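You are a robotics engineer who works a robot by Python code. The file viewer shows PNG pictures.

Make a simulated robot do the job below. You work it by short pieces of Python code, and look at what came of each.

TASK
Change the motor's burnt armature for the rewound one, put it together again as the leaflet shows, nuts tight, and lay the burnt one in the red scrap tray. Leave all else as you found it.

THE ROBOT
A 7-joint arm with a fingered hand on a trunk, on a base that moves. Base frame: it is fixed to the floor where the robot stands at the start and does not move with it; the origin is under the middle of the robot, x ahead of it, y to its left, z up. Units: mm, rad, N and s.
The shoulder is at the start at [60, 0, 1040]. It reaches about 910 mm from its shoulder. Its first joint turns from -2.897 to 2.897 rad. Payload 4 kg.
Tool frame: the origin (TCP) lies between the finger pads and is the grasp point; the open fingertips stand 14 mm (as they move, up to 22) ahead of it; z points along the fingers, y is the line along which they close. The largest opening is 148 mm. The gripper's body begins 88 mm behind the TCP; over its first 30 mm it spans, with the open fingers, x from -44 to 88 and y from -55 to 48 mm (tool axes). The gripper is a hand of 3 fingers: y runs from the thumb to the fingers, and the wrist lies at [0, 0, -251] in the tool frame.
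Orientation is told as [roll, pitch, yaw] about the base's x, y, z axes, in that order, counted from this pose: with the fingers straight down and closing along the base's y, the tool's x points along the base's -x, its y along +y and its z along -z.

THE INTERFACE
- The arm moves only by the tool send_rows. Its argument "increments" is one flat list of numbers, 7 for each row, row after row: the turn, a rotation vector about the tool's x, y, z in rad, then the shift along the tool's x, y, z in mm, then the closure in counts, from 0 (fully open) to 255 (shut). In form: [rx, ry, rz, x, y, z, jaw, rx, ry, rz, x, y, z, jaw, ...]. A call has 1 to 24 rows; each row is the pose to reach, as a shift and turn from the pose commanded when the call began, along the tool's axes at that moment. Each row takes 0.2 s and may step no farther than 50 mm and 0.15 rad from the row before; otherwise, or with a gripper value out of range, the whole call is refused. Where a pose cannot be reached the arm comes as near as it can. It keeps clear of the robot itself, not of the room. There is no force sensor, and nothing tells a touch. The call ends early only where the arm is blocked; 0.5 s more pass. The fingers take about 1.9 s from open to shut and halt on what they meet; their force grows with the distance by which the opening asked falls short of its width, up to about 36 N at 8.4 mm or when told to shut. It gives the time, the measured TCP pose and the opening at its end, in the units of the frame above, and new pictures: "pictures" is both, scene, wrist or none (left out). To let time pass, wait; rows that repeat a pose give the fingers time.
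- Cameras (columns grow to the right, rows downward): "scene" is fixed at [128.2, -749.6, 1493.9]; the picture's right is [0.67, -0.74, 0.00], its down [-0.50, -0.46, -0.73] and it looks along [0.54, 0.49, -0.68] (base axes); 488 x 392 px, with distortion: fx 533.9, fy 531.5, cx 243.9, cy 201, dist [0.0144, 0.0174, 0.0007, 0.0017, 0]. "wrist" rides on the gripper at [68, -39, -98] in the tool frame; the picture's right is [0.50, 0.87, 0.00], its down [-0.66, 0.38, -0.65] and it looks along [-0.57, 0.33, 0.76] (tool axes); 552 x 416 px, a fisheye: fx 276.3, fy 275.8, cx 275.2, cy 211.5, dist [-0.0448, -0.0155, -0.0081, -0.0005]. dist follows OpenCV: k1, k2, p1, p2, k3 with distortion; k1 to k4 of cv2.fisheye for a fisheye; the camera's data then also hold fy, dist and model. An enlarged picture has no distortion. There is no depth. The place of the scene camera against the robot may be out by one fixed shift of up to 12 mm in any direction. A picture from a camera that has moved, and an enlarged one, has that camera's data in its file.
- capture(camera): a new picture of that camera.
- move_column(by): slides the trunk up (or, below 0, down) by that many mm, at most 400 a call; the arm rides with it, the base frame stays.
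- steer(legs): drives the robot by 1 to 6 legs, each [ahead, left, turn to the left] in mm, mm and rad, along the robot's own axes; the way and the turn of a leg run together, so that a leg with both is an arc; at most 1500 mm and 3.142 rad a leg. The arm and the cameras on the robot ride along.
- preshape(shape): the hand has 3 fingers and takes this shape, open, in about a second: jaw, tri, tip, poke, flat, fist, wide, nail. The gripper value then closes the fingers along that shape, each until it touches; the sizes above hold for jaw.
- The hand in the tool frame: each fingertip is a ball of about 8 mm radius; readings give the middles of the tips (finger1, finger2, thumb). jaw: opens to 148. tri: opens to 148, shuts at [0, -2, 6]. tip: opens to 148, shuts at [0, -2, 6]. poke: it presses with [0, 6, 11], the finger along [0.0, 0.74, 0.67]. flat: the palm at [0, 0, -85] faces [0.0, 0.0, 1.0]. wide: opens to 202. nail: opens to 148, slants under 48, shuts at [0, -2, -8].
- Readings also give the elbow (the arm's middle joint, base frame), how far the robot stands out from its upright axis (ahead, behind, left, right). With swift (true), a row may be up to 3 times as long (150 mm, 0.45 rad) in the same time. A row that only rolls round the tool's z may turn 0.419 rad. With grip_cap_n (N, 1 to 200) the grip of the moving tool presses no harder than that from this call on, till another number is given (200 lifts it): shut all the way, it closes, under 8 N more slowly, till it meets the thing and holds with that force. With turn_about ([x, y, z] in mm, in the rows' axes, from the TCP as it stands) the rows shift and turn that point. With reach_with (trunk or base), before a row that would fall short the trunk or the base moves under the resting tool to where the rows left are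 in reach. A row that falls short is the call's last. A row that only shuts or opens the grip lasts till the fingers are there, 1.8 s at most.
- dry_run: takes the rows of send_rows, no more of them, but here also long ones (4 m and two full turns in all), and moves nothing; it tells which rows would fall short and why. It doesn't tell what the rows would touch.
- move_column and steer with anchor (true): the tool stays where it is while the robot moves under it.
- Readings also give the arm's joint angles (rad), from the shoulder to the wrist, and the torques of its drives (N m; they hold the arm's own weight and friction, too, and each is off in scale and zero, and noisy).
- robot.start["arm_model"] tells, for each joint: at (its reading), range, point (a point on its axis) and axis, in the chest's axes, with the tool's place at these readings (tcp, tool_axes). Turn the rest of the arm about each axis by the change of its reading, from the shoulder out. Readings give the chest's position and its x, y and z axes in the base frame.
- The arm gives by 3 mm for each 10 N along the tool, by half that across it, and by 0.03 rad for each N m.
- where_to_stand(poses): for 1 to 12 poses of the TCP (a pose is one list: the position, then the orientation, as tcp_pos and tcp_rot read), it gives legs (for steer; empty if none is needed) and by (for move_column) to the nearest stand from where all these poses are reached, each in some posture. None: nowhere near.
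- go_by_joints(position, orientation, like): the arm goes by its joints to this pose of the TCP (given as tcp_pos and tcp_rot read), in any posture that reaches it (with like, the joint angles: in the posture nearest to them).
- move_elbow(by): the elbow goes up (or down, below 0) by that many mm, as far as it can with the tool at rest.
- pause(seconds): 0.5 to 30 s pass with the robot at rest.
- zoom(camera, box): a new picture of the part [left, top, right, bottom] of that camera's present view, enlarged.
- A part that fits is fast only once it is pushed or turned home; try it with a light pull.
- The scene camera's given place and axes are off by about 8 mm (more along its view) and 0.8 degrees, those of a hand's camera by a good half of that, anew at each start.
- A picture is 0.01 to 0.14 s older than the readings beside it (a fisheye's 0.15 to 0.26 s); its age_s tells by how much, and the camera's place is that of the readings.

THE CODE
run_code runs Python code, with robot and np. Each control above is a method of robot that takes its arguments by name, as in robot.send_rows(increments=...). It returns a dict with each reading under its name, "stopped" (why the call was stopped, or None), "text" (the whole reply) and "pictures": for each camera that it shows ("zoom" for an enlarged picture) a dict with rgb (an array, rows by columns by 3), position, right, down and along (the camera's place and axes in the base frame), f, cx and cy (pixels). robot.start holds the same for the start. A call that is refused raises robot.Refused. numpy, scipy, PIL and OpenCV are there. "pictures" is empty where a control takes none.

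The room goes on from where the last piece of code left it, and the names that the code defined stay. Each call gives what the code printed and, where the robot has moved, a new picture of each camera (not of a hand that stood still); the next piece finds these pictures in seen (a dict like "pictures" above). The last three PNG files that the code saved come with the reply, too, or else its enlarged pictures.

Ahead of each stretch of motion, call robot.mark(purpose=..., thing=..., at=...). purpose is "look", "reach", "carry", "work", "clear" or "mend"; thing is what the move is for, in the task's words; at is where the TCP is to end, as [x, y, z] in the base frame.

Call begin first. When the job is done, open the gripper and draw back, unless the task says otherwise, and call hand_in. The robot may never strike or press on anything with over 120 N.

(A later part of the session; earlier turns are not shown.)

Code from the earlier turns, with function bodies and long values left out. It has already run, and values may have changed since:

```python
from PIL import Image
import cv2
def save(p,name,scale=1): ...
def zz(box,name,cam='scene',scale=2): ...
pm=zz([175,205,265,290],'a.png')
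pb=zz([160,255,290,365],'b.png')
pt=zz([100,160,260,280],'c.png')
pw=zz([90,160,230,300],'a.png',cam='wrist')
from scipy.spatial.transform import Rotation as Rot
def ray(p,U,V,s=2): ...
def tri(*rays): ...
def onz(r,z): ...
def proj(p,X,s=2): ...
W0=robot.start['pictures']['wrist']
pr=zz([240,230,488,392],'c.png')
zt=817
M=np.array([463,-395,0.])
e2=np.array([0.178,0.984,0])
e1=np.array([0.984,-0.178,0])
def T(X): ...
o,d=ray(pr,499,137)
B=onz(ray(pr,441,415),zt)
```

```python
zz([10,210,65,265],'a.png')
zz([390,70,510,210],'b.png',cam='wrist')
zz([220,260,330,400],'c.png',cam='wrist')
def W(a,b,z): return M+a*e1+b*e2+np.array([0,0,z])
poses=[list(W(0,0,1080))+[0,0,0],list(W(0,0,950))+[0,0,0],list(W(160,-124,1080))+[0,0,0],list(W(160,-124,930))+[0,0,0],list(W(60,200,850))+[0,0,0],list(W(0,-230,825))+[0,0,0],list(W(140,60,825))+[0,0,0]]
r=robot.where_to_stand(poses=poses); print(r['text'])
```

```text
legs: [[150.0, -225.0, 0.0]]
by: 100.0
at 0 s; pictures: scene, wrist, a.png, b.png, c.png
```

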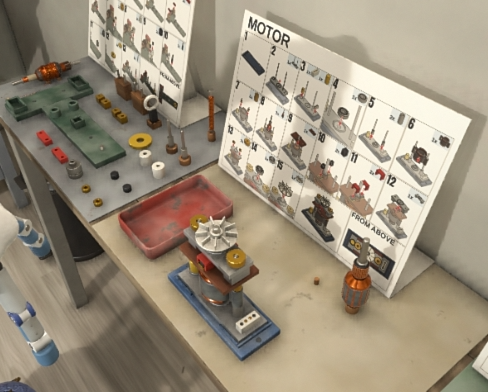

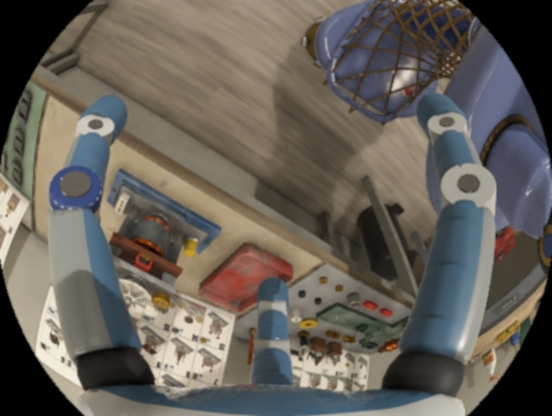

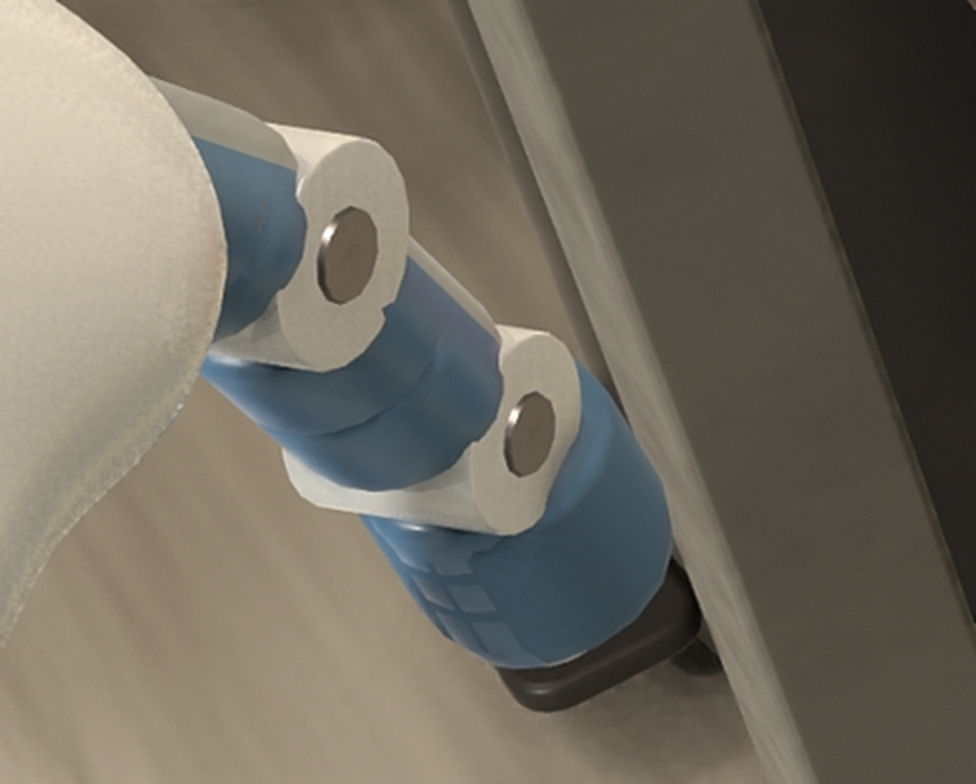

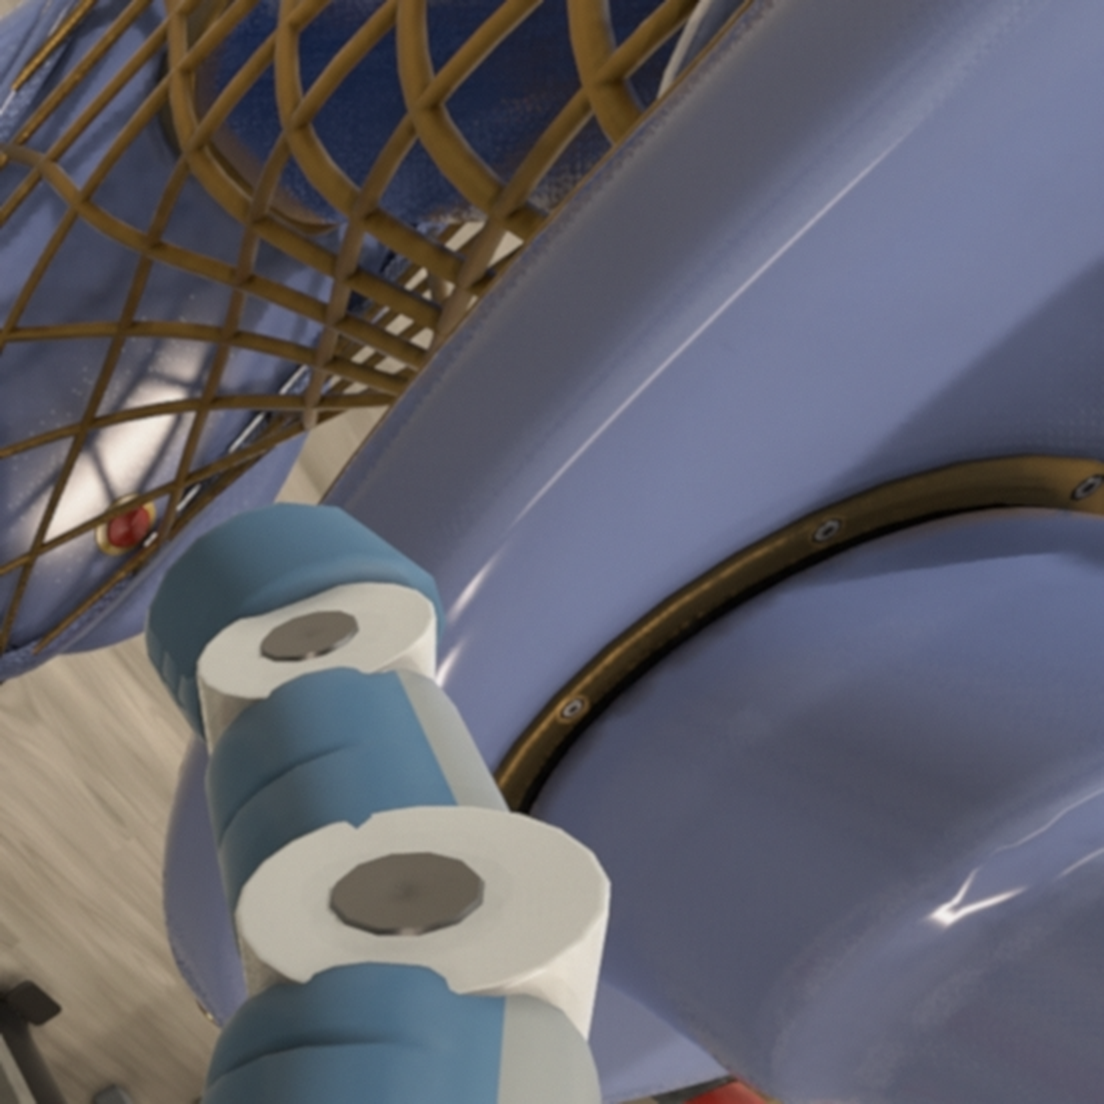

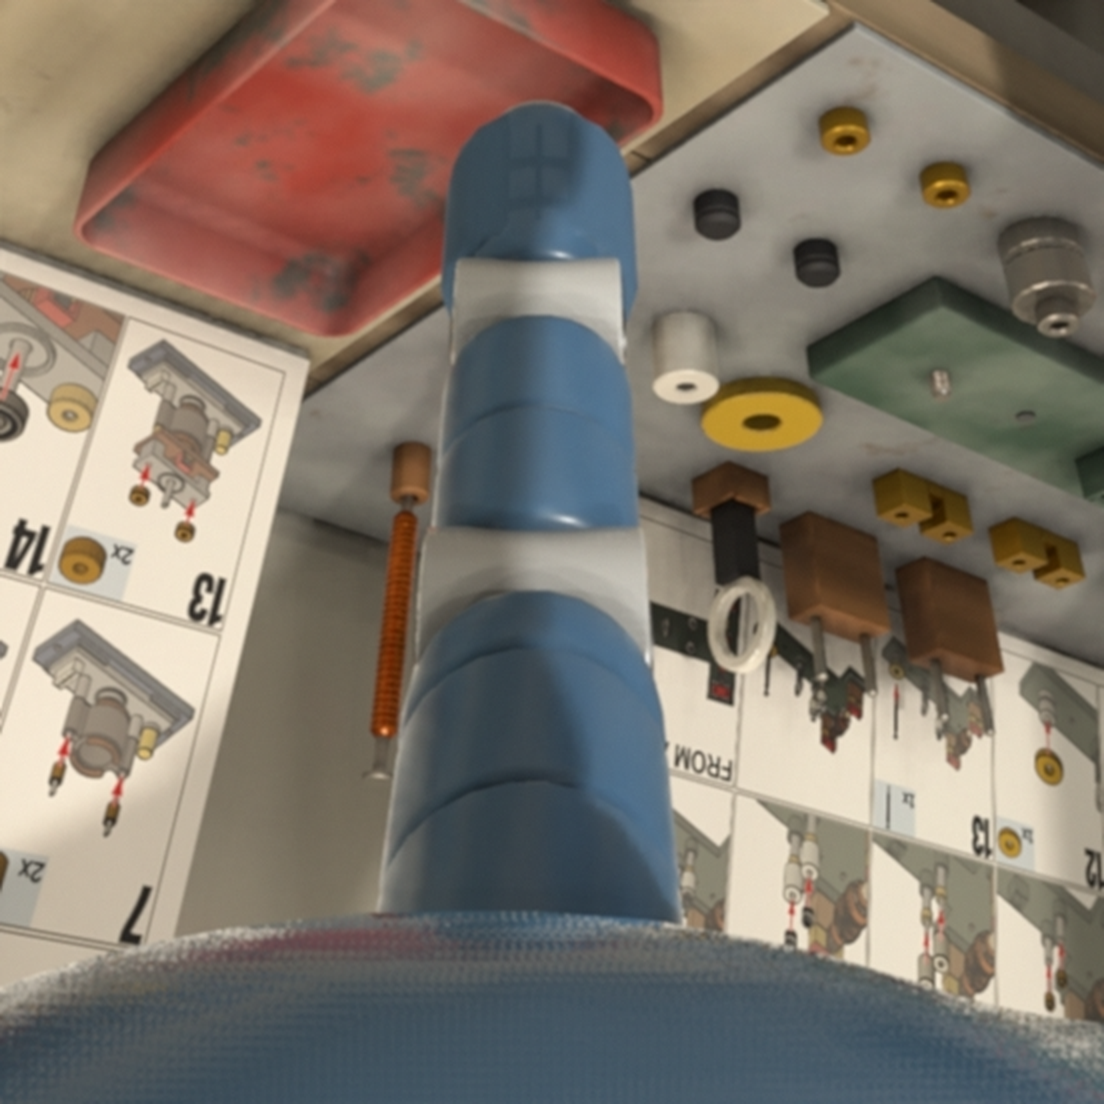

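```python
robot.mark(purpose='reach',thing='motor',at=[222,-645,1138])
r=robot.steer(legs=[[25,-308,0]]); print(r['text'])
r=robot.move_column(by=100); print(r['text'])
```

```text
clock: 2.6
tcp_pos: [220.2, -647.0, 1038.8]
tcp_rot: [0.0, 0.001, 0.001]
grip_width: 147.8
shape: jaw
fingertips: [[71.4, 40.2, 5.6], [-70.7, 41.1, 5.6], [-0.2, -81.4, 6.6]]
joint angles: [-0.684, -0.663, -1.375, 1.913, -0.658, 1.419, -2.094]
joint torques: [-0.46, 10.91, 3.13, -3.72, -0.12, 0.08, 0.03]
elbow: [-47.2, -468.4, 1310.0]
trunk travel left (down, up): [-475.0, 115.0]
robot x, y, heading: [24.3, -311.1, -0.002]
stands out: [278.0, 299.0, 316.0, 428.0]
chest position: [24.7, -310.0, 1040.4]
chest axes: [[1.0, 0.0015, 0.0001], [-0.0015, 1.0, 0.0004], [-0.0001, -0.0004, 1.0]]
clock: 4.4
tcp_pos: [219.8, -646.1, 1137.8]
tcp_rot: [0.0, 0.001, 0.001]
grip_width: 147.8
shape: jaw
fingertips: [[71.4, 40.2, 5.6], [-70.7, 41.1, 5.6], [-0.2, -81.4, 6.6]]
joint angles: [-0.684, -0.661, -1.377, 1.915, -0.656, 1.415, -2.096]
joint torques: [0.34, 11.37, 3.26, -3.88, -0.03, 0.08, 0.03]
elbow: [-48.2, -463.8, 1410.3]
trunk travel left (down, up): [-575.0, 15.0]
robot x, y, heading: [24.2, -310.7, -0.002]
stands out: [278.0, 299.0, 316.0, 428.0]
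chest position: [24.8, -309.5, 1140.9]
chest axes: [[1.0, 0.0015, 0.0001], [-0.0015, 1.0, 0.0], [-0.0001, 0.0, 1.0]]
at 4 s; pictures: scene, wrist
```

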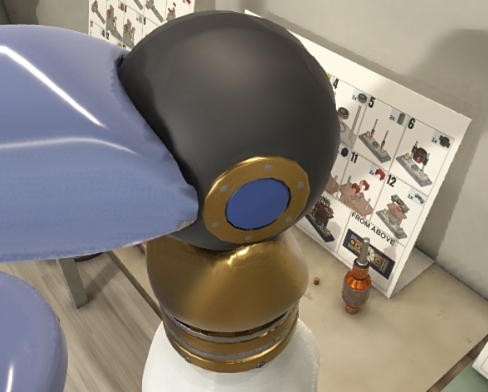

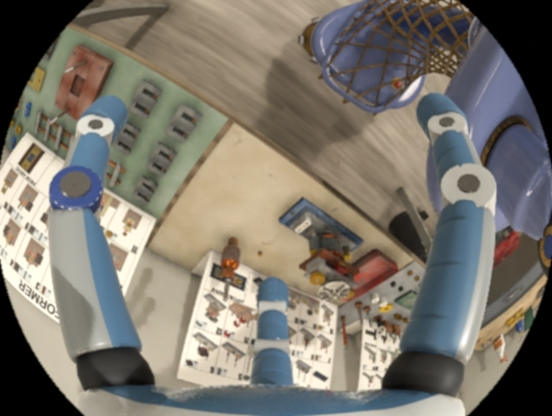

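```python
R0=np.diag([-1.,1,-1])
def Rof(rot): return Rot.from_euler('xyz',rot).as_matrix()@R0
def Ryaw(y): return Rof([0,0,y])
last=r
cmd={'p':np.array([220.0,-646.5,1138.4]),'R':Rof([0,0.0005,0.0005]),'jaw':0.}
LOG=[]
def cnt(w): return float(np.clip(255*(1-w/148.),0,255))
def rows_of(poses):
    out=[]
    for p,R,j in poses:
        out+=list(Rot.from_matrix(cmd['R'].T@R).as_rotvec())+list(cmd['R'].T@(np.array(p,float)-cmd['p']))+[float(j)]
    return [float(x) for x in out]
def brief(r):
    print('t',r['clock'],'stop',r['stopped'],'tcp',r['tcp_pos'],'rot',r['tcp_rot'],'w',r['grip_width'],'\n tips',r['fingertips'],'\n q',r['joint angles'],'tau',r['joint torques'],'elbow',r['elbow'],'\n cmd',cmd['p'],'err',np.array(r['tcp_pos'])-cmd['p'])
def send(poses,quiet=False,**kw):
    global last
    for i in range(0,len(poses),24):
        ch=poses[i:i+24]
        r=robot.send_rows(increments=rows_of(ch),**kw)
        cmd['p']=np.array(ch[-1][0],float);cmd['R']=ch[-1][1];cmd['jaw']=ch[-1][2]
        last=r; LOG.append((cmd['p'].copy(),cmd['R'].copy(),cmd['jaw'],{k:v for k,v in r.items() if k!='pictures'}))
        if r['stopped']:
            print('STOPPED',r['text']); raise RuntimeError('stopped')
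    if not quiet: brief(r)
    return r
def yaw_of(R): 
    A=R@R0; return np.arctan2(A[1,0],A[0,0])
def line(p,R=None,jaw=None,step=40,rstep=0.14,start=None,n=None):
    p0,Ra,j0=start if start else (cmd['p'],cmd['R'],cmd['jaw'])
    p=np.array(p,float); R=Ra if R is None else R; jaw=j0 if jaw is None else jaw
    rv=Rot.from_matrix(Ra.T@R).as_rotvec()
    if n is None: n=max(1,int(np.ceil(np.linalg.norm(p-p0)/step)),int(np.ceil(np.linalg.norm(rv)/rstep)))
    return [(p0+(p-p0)*k/n,Ra@Rot.from_rotvec(rv*k/n).as_matrix(),j0+(jaw-j0)*k/n) for k in range(1,n+1)]
def chain(*segs):
    out=[]
    for s in segs:
        out+=line(start=out[-1] if out else None,**s)
    return out
V={}
def view(key,cam,box,name=None,scale=2):
    z=robot.zoom(camera=cam,box=[int(round(b)) for b in box]); p=dict(z['pictures']['zoom'])
    p['cam']=cam; p['tcp']=np.array(last['tcp_pos'],float); p['Rt']=Rof(last['tcp_rot']); p['stop']=last['clock']; p['cmdp']=cmd['p'].copy(); p['cmdR']=cmd['R'].copy(); p['tips']=np.array(last['fingertips'])
    V[key]=p
    if name: save(p,name,scale)
    return p
view('w1a','wrist',[275,190,375,305],'a.png')
view('w1b','wrist',[195,225,275,300],'b.png')
view('s1','scene',[305,230,385,320],'c.png')
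```

```text
at 4 s; pictures: a.png, b.png, c.png
```

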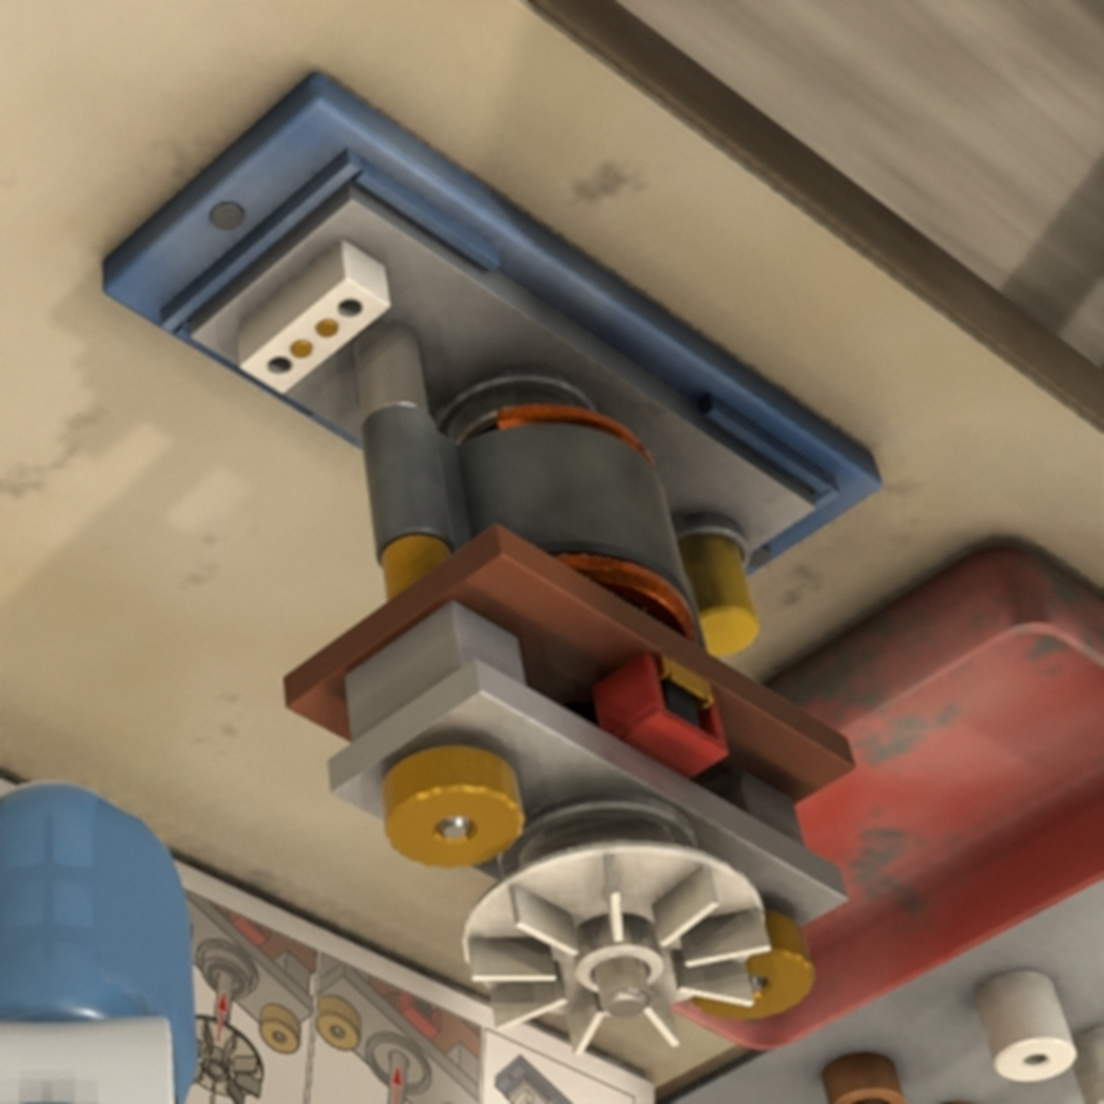

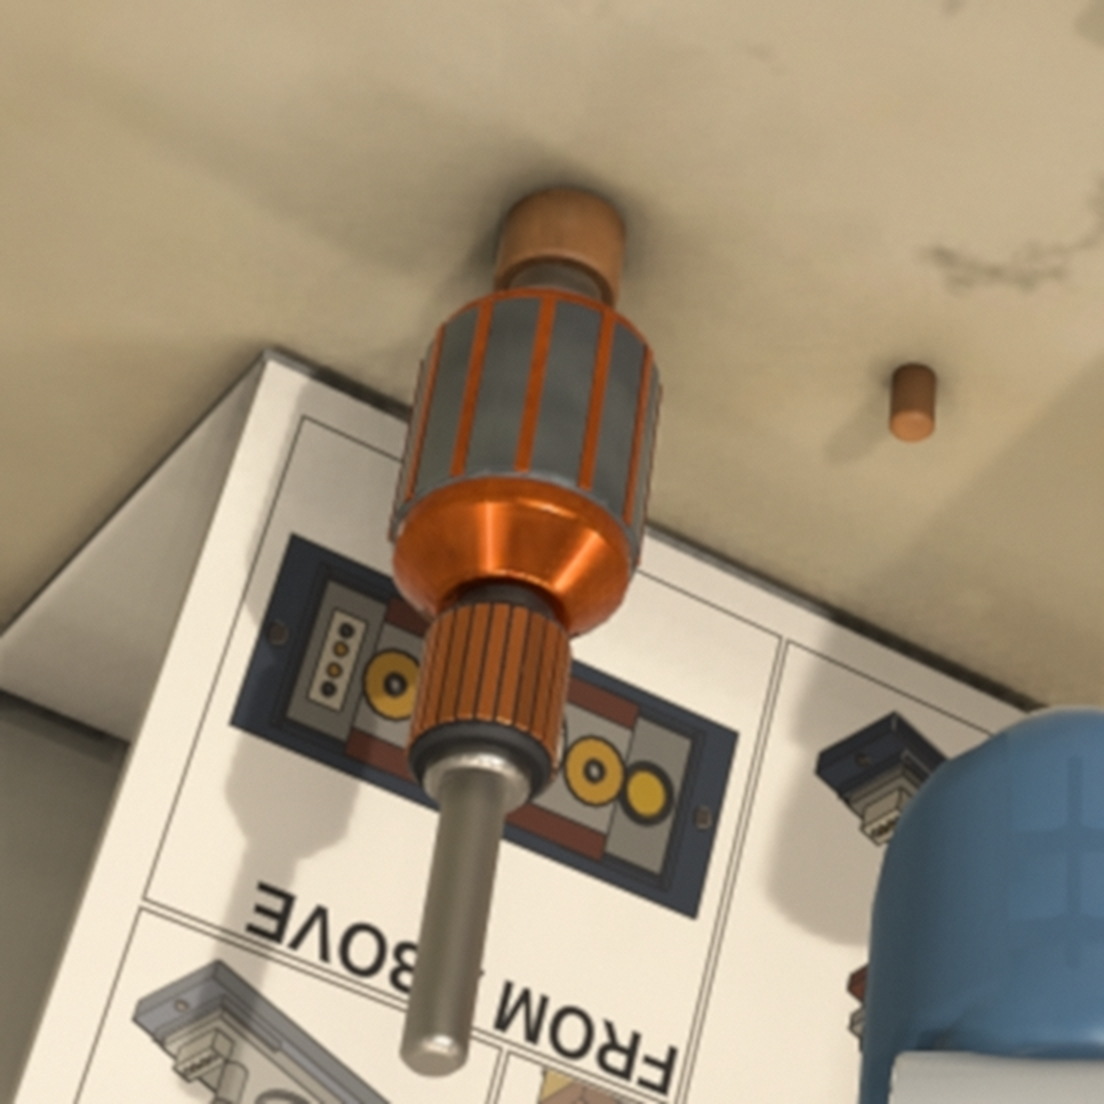

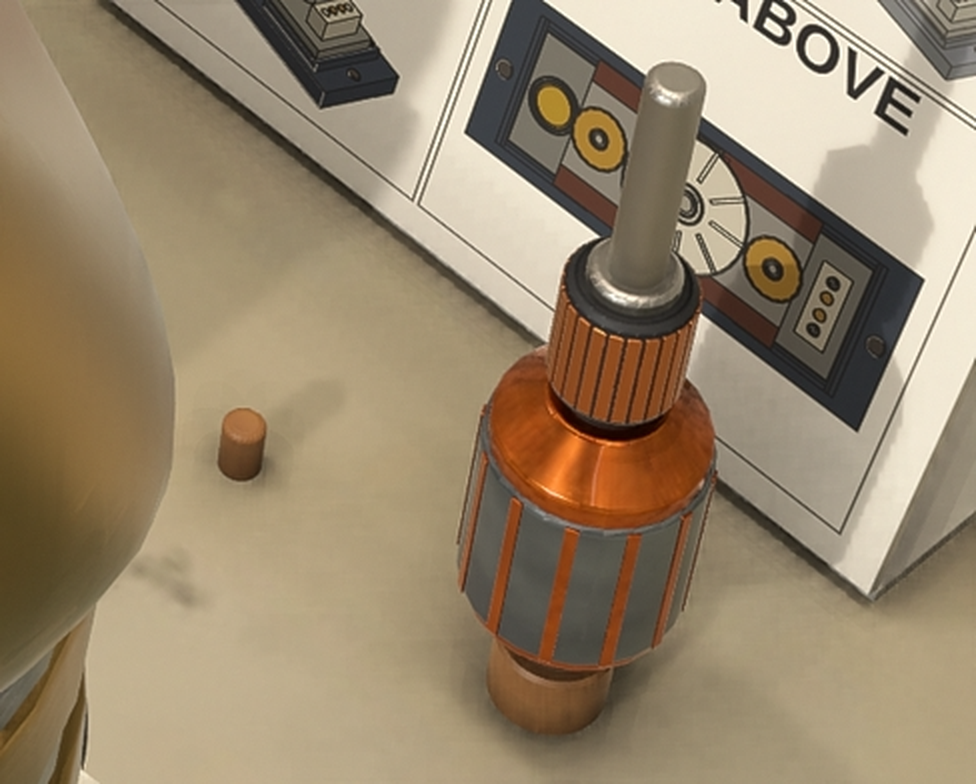

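```python
YM=np.radians(-100.25)
robot.mark(purpose='reach',thing='fan',at=[463,-395,1040])
path=line([400,-460,1075],Ryaw(np.radians(-65)),cnt(105))
print(robot.dry_run(increments=rows_of(path+line([463,-395,1030],Ryaw(YM),cnt(90),start=path[-1])))['text'])
r=send(path)
```

```text
every row is in reach
fingertips at the last pose, as now bent (base frame): [[517.0, -332.0, 1024.0], [491.0, -472.0, 1024.0], [383.0, -380.0, 1024.0]]
t 6.8 stop None tcp [401.3, -458.5, 1072.3] rot [-0.001, 0.004, -1.136] w 101.8 
 tips [[50.1, 30.4, 5.9], [-51.4, 29.9, 6.4], [-0.2, -60.4, 6.1]] 
 q [-1.524, -0.227, -1.843, 2.084, -0.255, 1.012, -0.621] tau [0.48, 7.5, 1.02, -3.85, -0.03, -0.01, 0.05] elbow [115.7, -395.2, 1466.0] 
 cmd [ 400. -460. 1075.] err [ 1.3  1.5 -2.7]
at 7 s; pictures: scene, wrist
```

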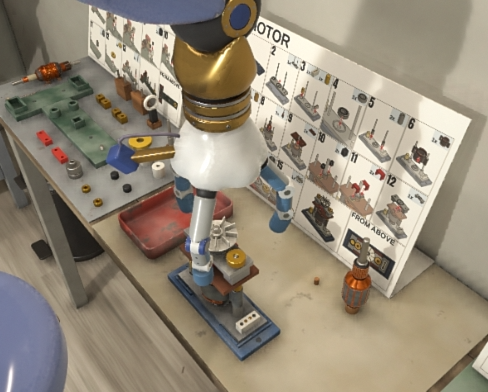

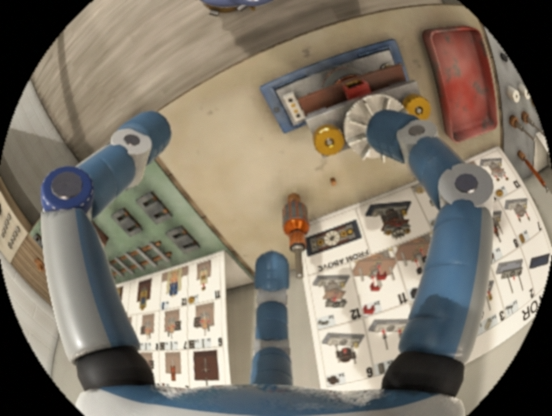

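```python
view('w2a','wrist',[255,25,435,185],'a.png')
view('w2b','wrist',[270,165,370,280],'b.png')
view('s2','scene',[165,150,310,300],'c.png')
```

```text
at 7 s; pictures: a.png, b.png, c.png
```

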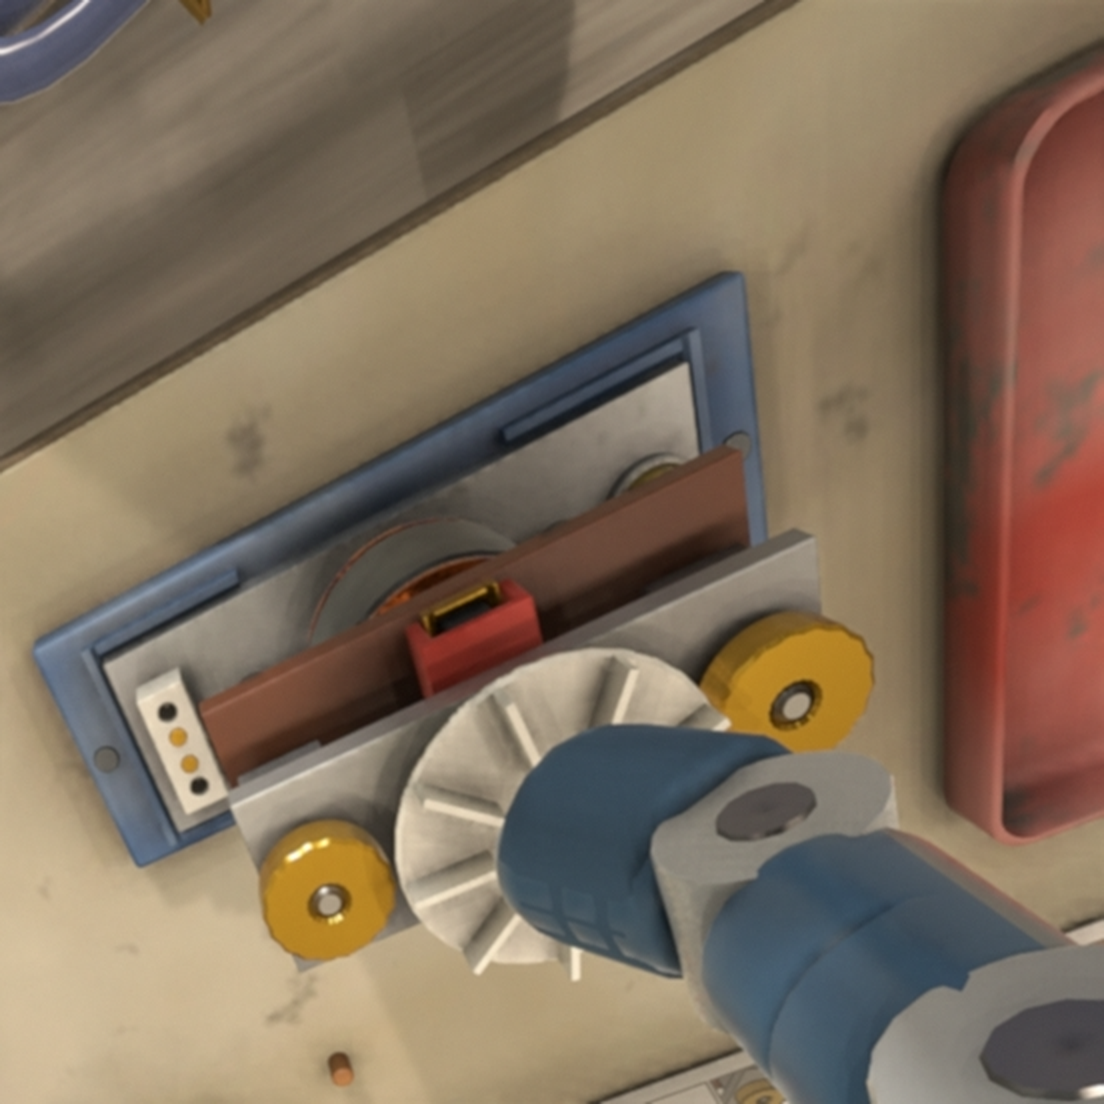

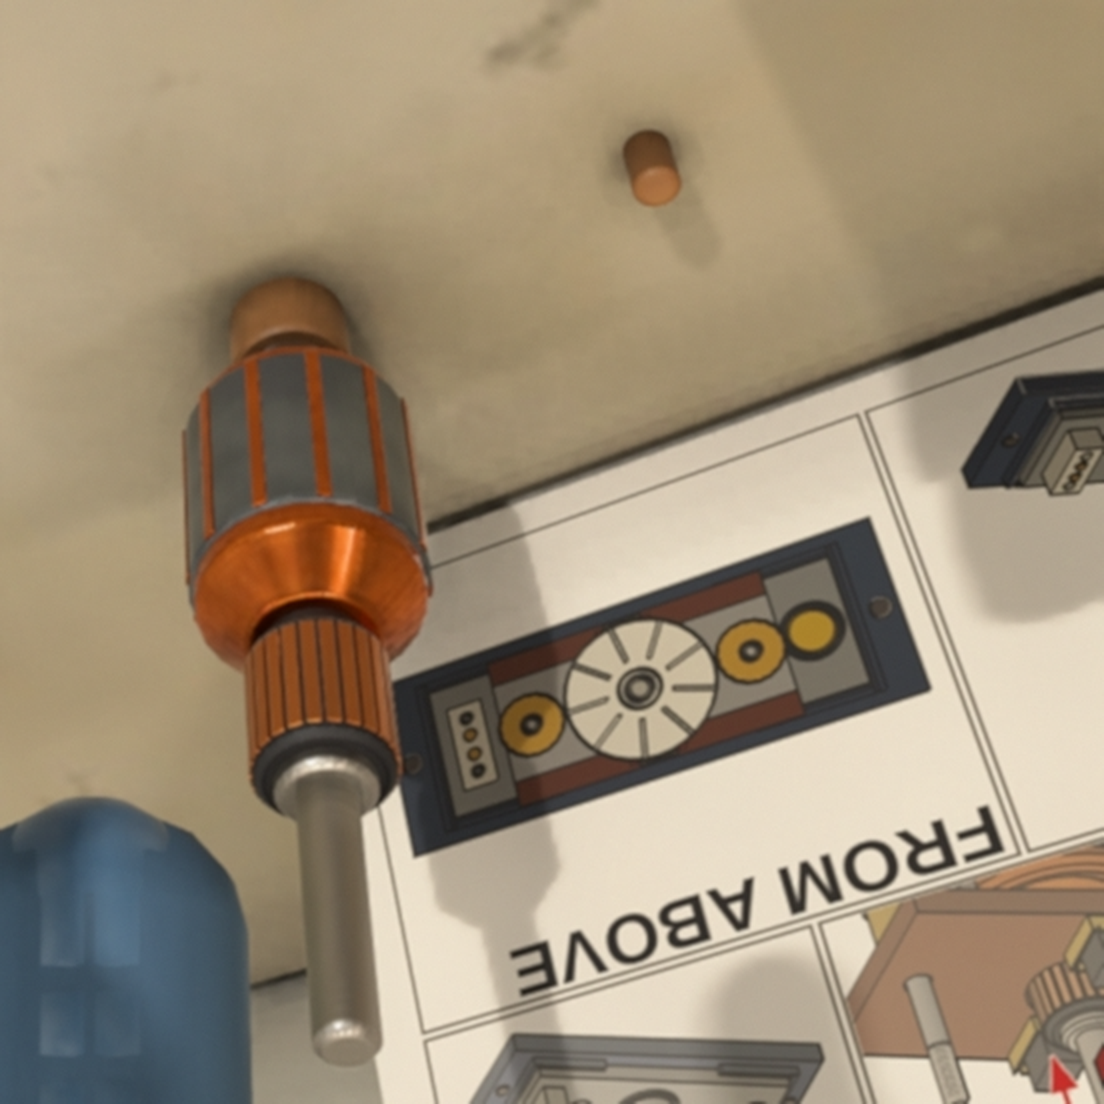

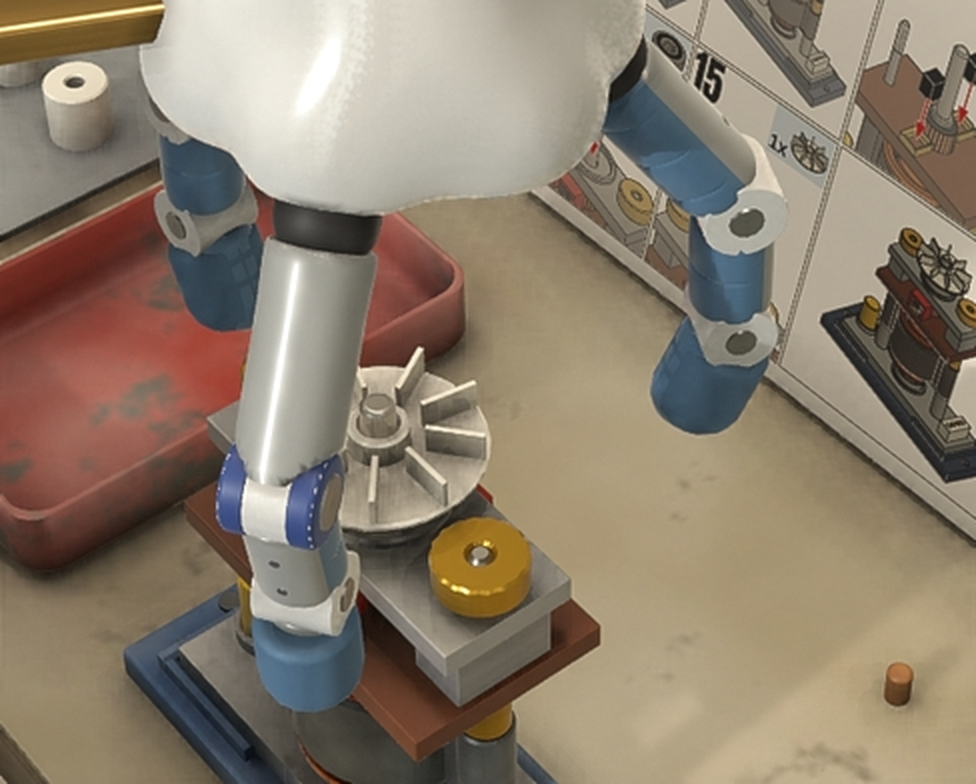

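```python
r=send(line([463,-395,1025],Ryaw(YM),cnt(84)))
view('w3a','wrist',[170,20,400,260],'a.png')
view('s3','scene',[165,170,290,290],'c.png')
```

```text
t 8.3 stop None tcp [463.6, -395.3, 1025.1] rot [-0.004, 0.0, -1.753] w 83.5 
 tips [[43.2, 24.4, 5.5], [-43.2, 25.5, 5.4], [0.1, -50.4, 6.3]] 
 q [-2.093, -0.407, -2.154, 2.021, -0.422, 0.937, 0.342] tau [0.2, 13.17, 1.63, -3.73, 0.01, -0.01, 0.06] elbow [187.3, -425.8, 1442.0] 
 cmd [ 463. -395. 1025.] err [ 0.6 -0.3  0.1]
at 8 s; pictures: scene, wrist, a.png, c.png
```

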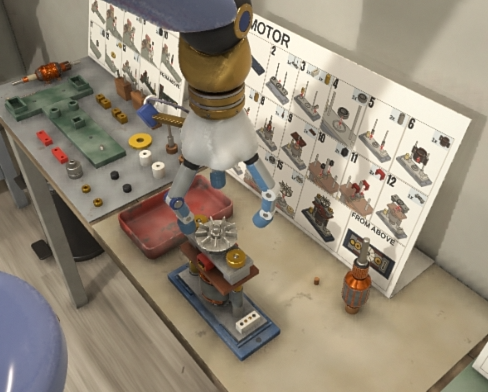

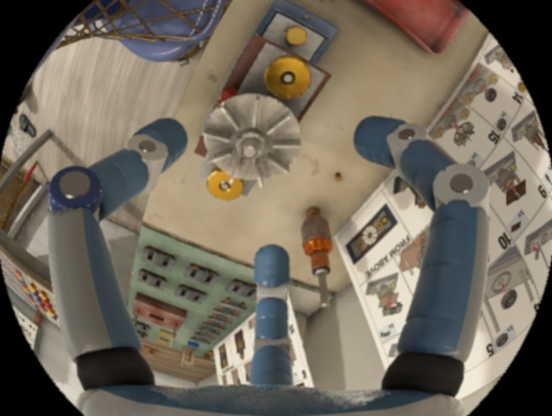

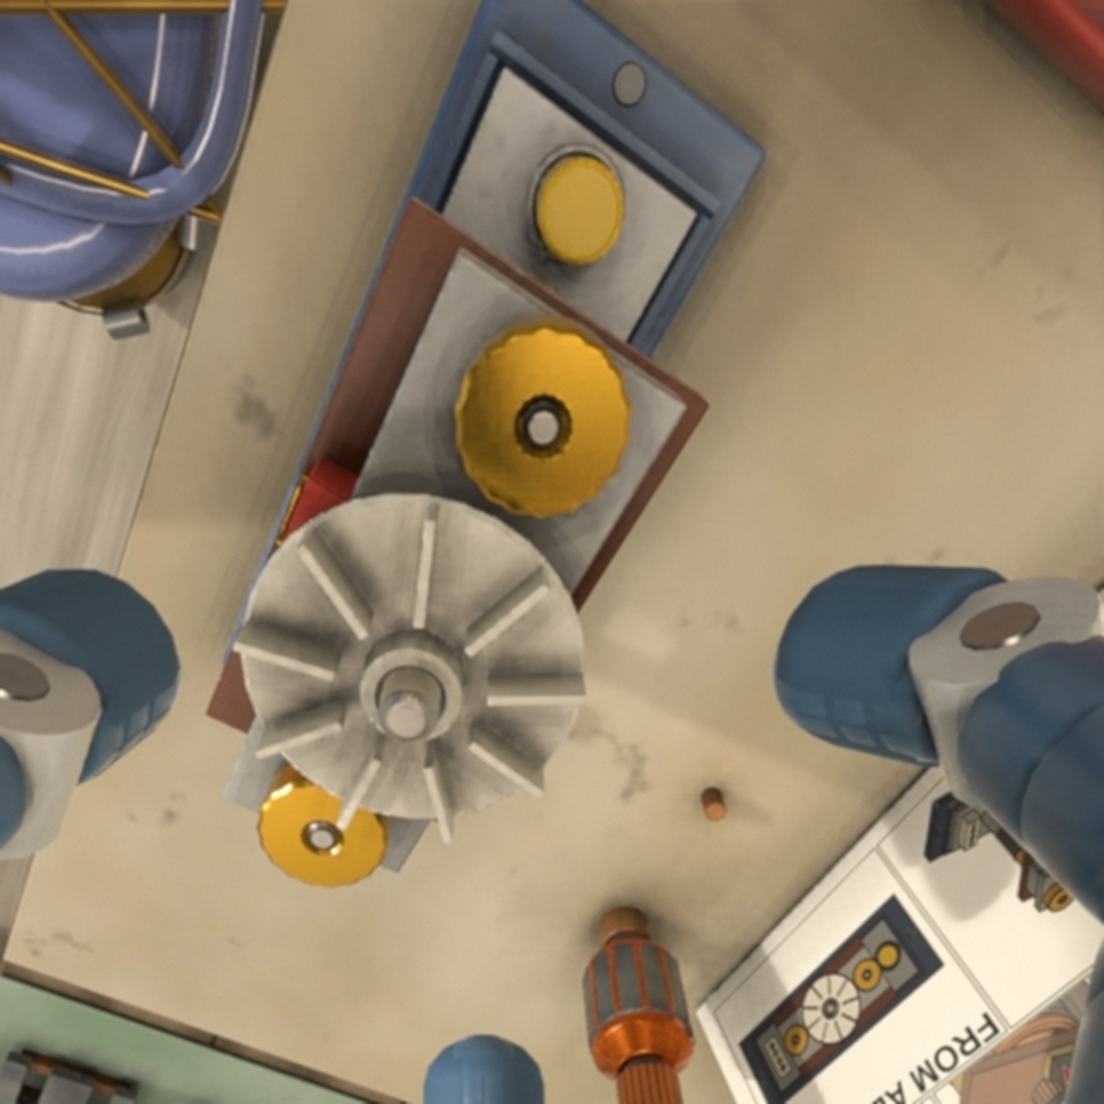

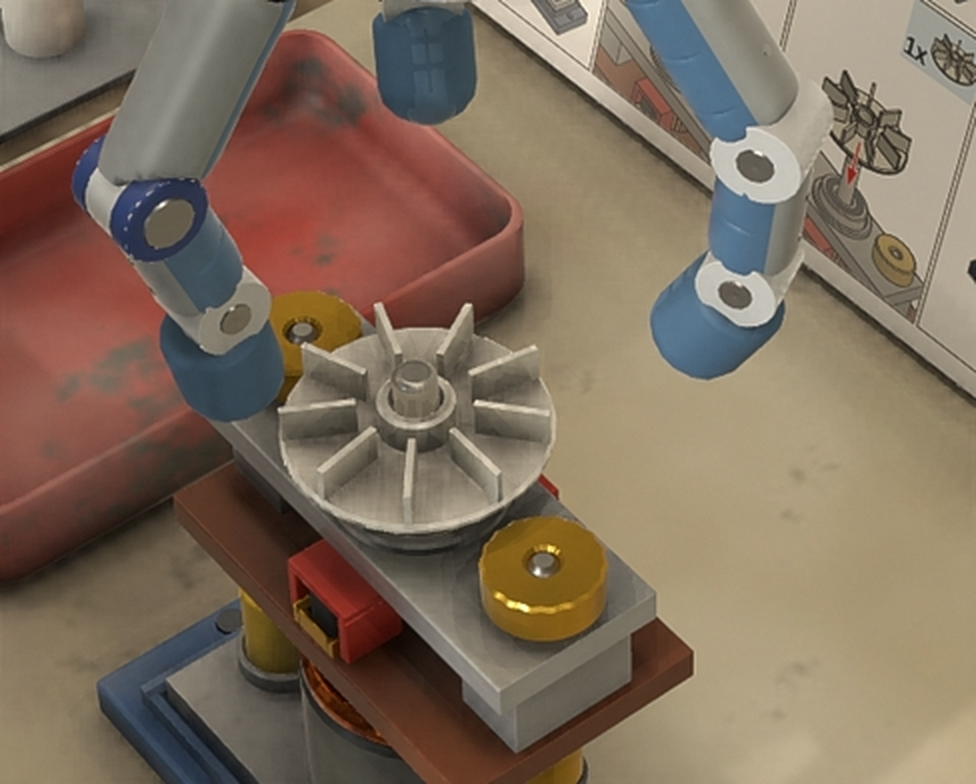

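```python
from scipy.optimize import least_squares
for k,p in [('pm',pm),('pb',pb),('pt',pt),('pr',pr)]:
    p=dict(p);p['cam']='scene';V[k]=p
p=dict(pw);p.update(cam='wrist',tcp=np.array(robot.start['tcp_pos'],float),Rt=Rof(robot.start['tcp_rot']),stop=0.0);V['pw']=p
OBS={
'pm':dict(studA=(633,470),studB=(294,146),shaft=(452,206),plFB=(113,378),plBA=(845,598),brFB=(152,231),brFA=(575,653),brBA=(793,516),rivB=(189,554)),
'pb':dict(rivA=(726,605),br1=(634,469),br2=(666,448),h1=(606,491),h2=(693,431),plFA=(477,266),gFA=(587,614),gFB=(155,135),gBA=(786,476)),
's1':dict(peg=(243,424),arm=(674,78),pnB=(599,140),prB=(504,69),pnA=(773,269),prA=(875,346),pBL=(466,133),pBR=(858,429),pTR=(923,279)),
'w1a':dict(rivA=(227,215),h1=(349,307),br1=(326,327),br2=(301,348),h2=(279,364),studA=(455,827),studB=(759,984),shaft=(626,1003),plFA=(499,560),plBA=(287,706),plFB=(853,766),brFA=(479,692),brBA=(331,792),brFB=(846,898),gFA=(354,194),gBA=(190,335),gFB=(815,508)),
'w1b':dict(peg=(912,425),arm=(434,1055),pnB=(594,771),prB=(703,817),pnA=(395,684),prA=(276,633),pBL=(739,735),pTL=(696,918),pBR=(294,534),pTR=(230,723)),
'w2a':dict(rivA=(106,758),rivB=(736,445),h1=(167,711),br1=(178,736),br2=(190,763),h2=(199,785),studA=(329,903),studB=(795,705),plFA=(202,713),plFB=(742,458),brFA=(229,793),brFB=(815,540),gFA=(103,662),gFB=(688,364),peg=(342,1076)),
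'w2b':dict(peg=(656,186),arm=(346,1045),pnB=(751,651),prB=(880,606),pnA=(531,724),prA=(412,764),pBL=(870,517),pTL=(931,688),pTR=(414,856)),
'w3a':dict(rivB=(629,84),studB=(543,427),studA=(322,837),shaft=(405,718),gFB=(503,68),gBB=(697,215),plFB=(411,203),plBB=(706,407),plFA=(207,714),brFB=(461,250),brBB=(686,406),brFA=(224,796),brBA=(399,871),peg=(714,812),pnB=(867,975),pnA=(795,1039),pBL=(893,895),pTL=(943,965)),
'pw':dict(studB=(629,995),shaft=(375,1015),rivA=(307,266),rivB=(966,591),br1=(368,367),br2=(358,389),h1=(378,347),h2=(349,404),plFA=(292,568),plFB=(801,780),brFB=(745,905),gFA=(376,247),gFB=(966,548)),
}
CAL={'s':np.zeros(6),'w':np.zeros(6),'stop':{}}
def corr(p,cal=None):
    cal=cal or CAL
    q=dict(p)
    if p['cam']=='scene':
        dR=Rot.from_rotvec(cal['s'][:3]).as_matrix(); pos=np.array(p['position'])+cal['s'][3:]
    else:
        Rt=p['Rt']; dR=Rt@Rot.from_rotvec(cal['w'][:3]).as_matrix()@Rt.T; pos=np.array(p['position'])+Rt@cal['w'][3:]
        if p['stop'] in cal['stop']:
            e=cal['stop'][p['stop']]; E=Rot.from_rotvec(e[:3]).as_matrix(); dR=E@dR; pos=p['tcp']+E@(pos-p['tcp'])+e[3:]
    q['position']=pos
    for k in('right','down','along'): q[k]=dR@np.array(p[k])
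    return q
PT={}
def BA(extra=None,show=True):
    names=sorted({n for o in OBS.values() for n in o}); names=[n for n in names if len({(V[k]['cam'],V[k].get('stop') if V[k]['cam']=='wrist' else 0) for k,o in OBS.items() if n in o})>=2]
    stops=sorted({V[k]['stop'] for k in OBS if V[k]['cam']=='wrist'})
    X0=[tri(*[ray(corr(V[k]),*o[n]) for k,o in OBS.items() if n in o])[0] for n in names]
    def unpack(x):
        cal={'s':x[:6]*[1e-3,1e-3,1e-3,1,1,1],'w':x[6:12]*[1e-3,1e-3,1e-3,1,1,1],'stop':{s:x[12+6*i:18+6*i]*[1e-3,1e-3,1e-3,1,1,1] for i,s in enumerate(stops)}}
        return cal,dict(zip(names,x[12+6*len(stops):].reshape(-1,3)))
    def res(x,det=False):
        cal,P=unpack(x); out=[];D={}
        for k,o in OBS.items():
            ns=[n for n in o if n in P]
            if not ns: continue
            e=proj(corr(V[k],cal),np.array([P[n] for n in ns]))-np.array([o[n] for n in ns]); out+=list(e.ravel()/1.5); D[k]=dict(zip(ns,np.round(np.linalg.norm(e,axis=1),1)))
        if det: return D
        out+=list(x[:3]/14)+list(x[3:6]/10)+list(x[6:9]/8)+list(x[9:12]/3.5)
        for i,s in enumerate(stops): out+=list(x[12+6*i:15+6*i]/1.2)+list(x[15+6*i:18+6*i]/0.45)
        if extra: out+=list(extra(cal,P))
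        return np.array(out)
    x0=np.r_[CAL['s']*[1e3,1e3,1e3,1,1,1],CAL['w']*[1e3,1e3,1e3,1,1,1],np.zeros(6*len(stops)),np.ravel(X0)]
    s=least_squares(res,x0,loss='soft_l1',f_scale=2.0)
    cal,P=unpack(s.x); CAL.update(cal); PT.update(P)
    sd=np.sqrt(np.diag(np.linalg.inv(s.jac.T@s.jac)))
    print('scene',s.x[:6],'sd',sd[:6],'\nwrist',s.x[6:12],'sd',sd[6:12])
    for i,t in enumerate(stops): print(t,s.x[12+6*i:18+6*i])
    if show:
        for k,d in res(s.x,True).items(): print(k,{n:float(v) for n,v in d.items() if v>2.0},'mean',round(np.mean(list(d.values())),1))
        for n in names: print(n,P[n])
BA()
```

```text
scene [ 4.5  7.3 -7.6 -8.3  5.7 -3.7] sd [1.7 1.6 2.8 1.2 1.5 3.5] 
wrist [ 4.6  0.7  6.  -1.9  6.3 -0.5] sd [1.3 1.5 2.8 0.7 0.8 3.3]
0.0 [ 0.7  0.6  0.2 -0.2  0.1 -0. ]
4.4 [-0.7 -0.5 -0.6  0.3  0.1 -0.2]
6.8 [-0.2 -0.1 -1.9 -0.4 -0.1  1.2]
8.3 [ 0.2  0.1  2.5  0.3 -0.1 -0.5]
pm {} mean 1.3
pb {'gFA': 2.3} mean 1.0
s1 {'arm': 3.0} mean 1.2
w1a {'studB': 8.6, 'plFA': 6.0, 'brFA': 2.6, 'gFA': 3.0} mean 1.8
w1b {'arm': 3.4} mean 1.1
w2a {'rivB': 2.6, 'plFB': 5.4, 'brFA': 14.0, 'brFB': 3.2} mean 2.4
w2b {} mean 0.9
w3a {'rivB': 3.2, 'brFB': 2.9} mean 1.3
pw {'studB': 2.5, 'shaft': 3.2, 'gFA': 4.5} mean 1.5
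arm [ 576.6 -543.3  979. ]
br1 [ 438.1 -455.5  861.2]
br2 [ 446.1 -456.7  861.1]
brBA [ 463.7 -446.9  960.3]
brFA [ 424.7 -440.6  960.3]
brFB [ 442.2 -337.9  960. ]
gBA [ 461.3 -475.   852.6]
gFA [ 414.4 -463.4  846.6]
gFB [ 440.1 -314.1  847.6]
h1 [ 431.  -454.4  860.8]
h2 [ 452.7 -458.   860.7]
pBL [ 648.3 -473.9  858.1]
pBR [ 636.5 -563.2  856.8]
pTL [ 656.4 -475.   891.3]
pTR [ 643.6 -564.8  891.2]
peg [ 580.5 -475.5  837.4]
plBA [ 472.9 -448.9  935.1]
plFA [ 414.9 -438.5  934.8]
plFB [ 432.5 -336.6  934.4]
pnA [ 643.1 -539.1  874.5]
pnB [ 648.9 -499.8  874.5]
prA [ 639.9 -561.4  874.4]
prB [ 652.  -477.6  874.4]
rivA [ 438.1 -479.3  838.2]
rivB [ 466.9 -306.3  838.3]
shaft [ 452.5 -392.4  994.2]
studA [ 445.8 -433.   974.6]
studB [ 459.4 -352.   974.9]
at 8 s; pictures: none, as the robot has not moved
```

```python
from PIL import ImageDraw
def big(p,s=2): 
    im=Image.fromarray(p['rgb']); return im.resize((im.width*s,im.height*s),Image.LANCZOS)
def draw(p,name,polys=(),pts=(),balls=(),s=2):
    q=corr(p); im=big(p,s); d=ImageDraw.Draw(im)
    for P in polys:
        col='lime'
        if isinstance(P,tuple): P,col=P
        d.line([tuple(x) for x in proj(q,np.array(P),s)],fill=col,width=1)
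    for X in pts:
        u,v=proj(q,X,s)[0]; d.line([u-7,v,u+7,v],fill='cyan'); d.line([u,v-7,u,v+7],fill='cyan')
    for C,rad in balls:
        n=C-q['position']; n/=np.linalg.norm(n); a=np.cross(n,[0.3,0.5,0.8]); a/=np.linalg.norm(a); b=np.cross(n,a)
        t=np.linspace(0,2*np.pi,60); d.line([tuple(x) for x in proj(q,C+rad*(np.outer(np.cos(t),a)+np.outer(np.sin(t),b)),s)],fill='magenta',width=1)
    im.save(name); return im
def tipsW(p=None):
    if p is None: return np.array(last['tcp_pos'])+np.array(last['fingertips'])@Rof(last['tcp_rot']).T
    return p['tcp']+p['tips']@p['Rt'].T
def circ(c,rad,n=60,z=None):
    t=np.linspace(0,2*np.pi,n); c=np.array(c,float)
    if z is not None: c=np.array([c[0],c[1],z])
    return c+rad*np.stack([np.cos(t),np.sin(t),0*t],1)
p=view('s3f','scene',[160,160,280,235]); draw(p,'a.png',balls=[(c,8) for c in tipsW()],pts=tipsW())
p=view('w3f','wrist',[120,60,430,330]); draw(p,'b.png',balls=[(c,8) for c in tipsW()],pts=tipsW())
p=view('s3g','scene',[235,180,290,235]); draw(p,'c.png',balls=[(c,8) for c in tipsW()],pts=tipsW())
```

```text
at 8 s; pictures: a.png, b.png, c.png
```

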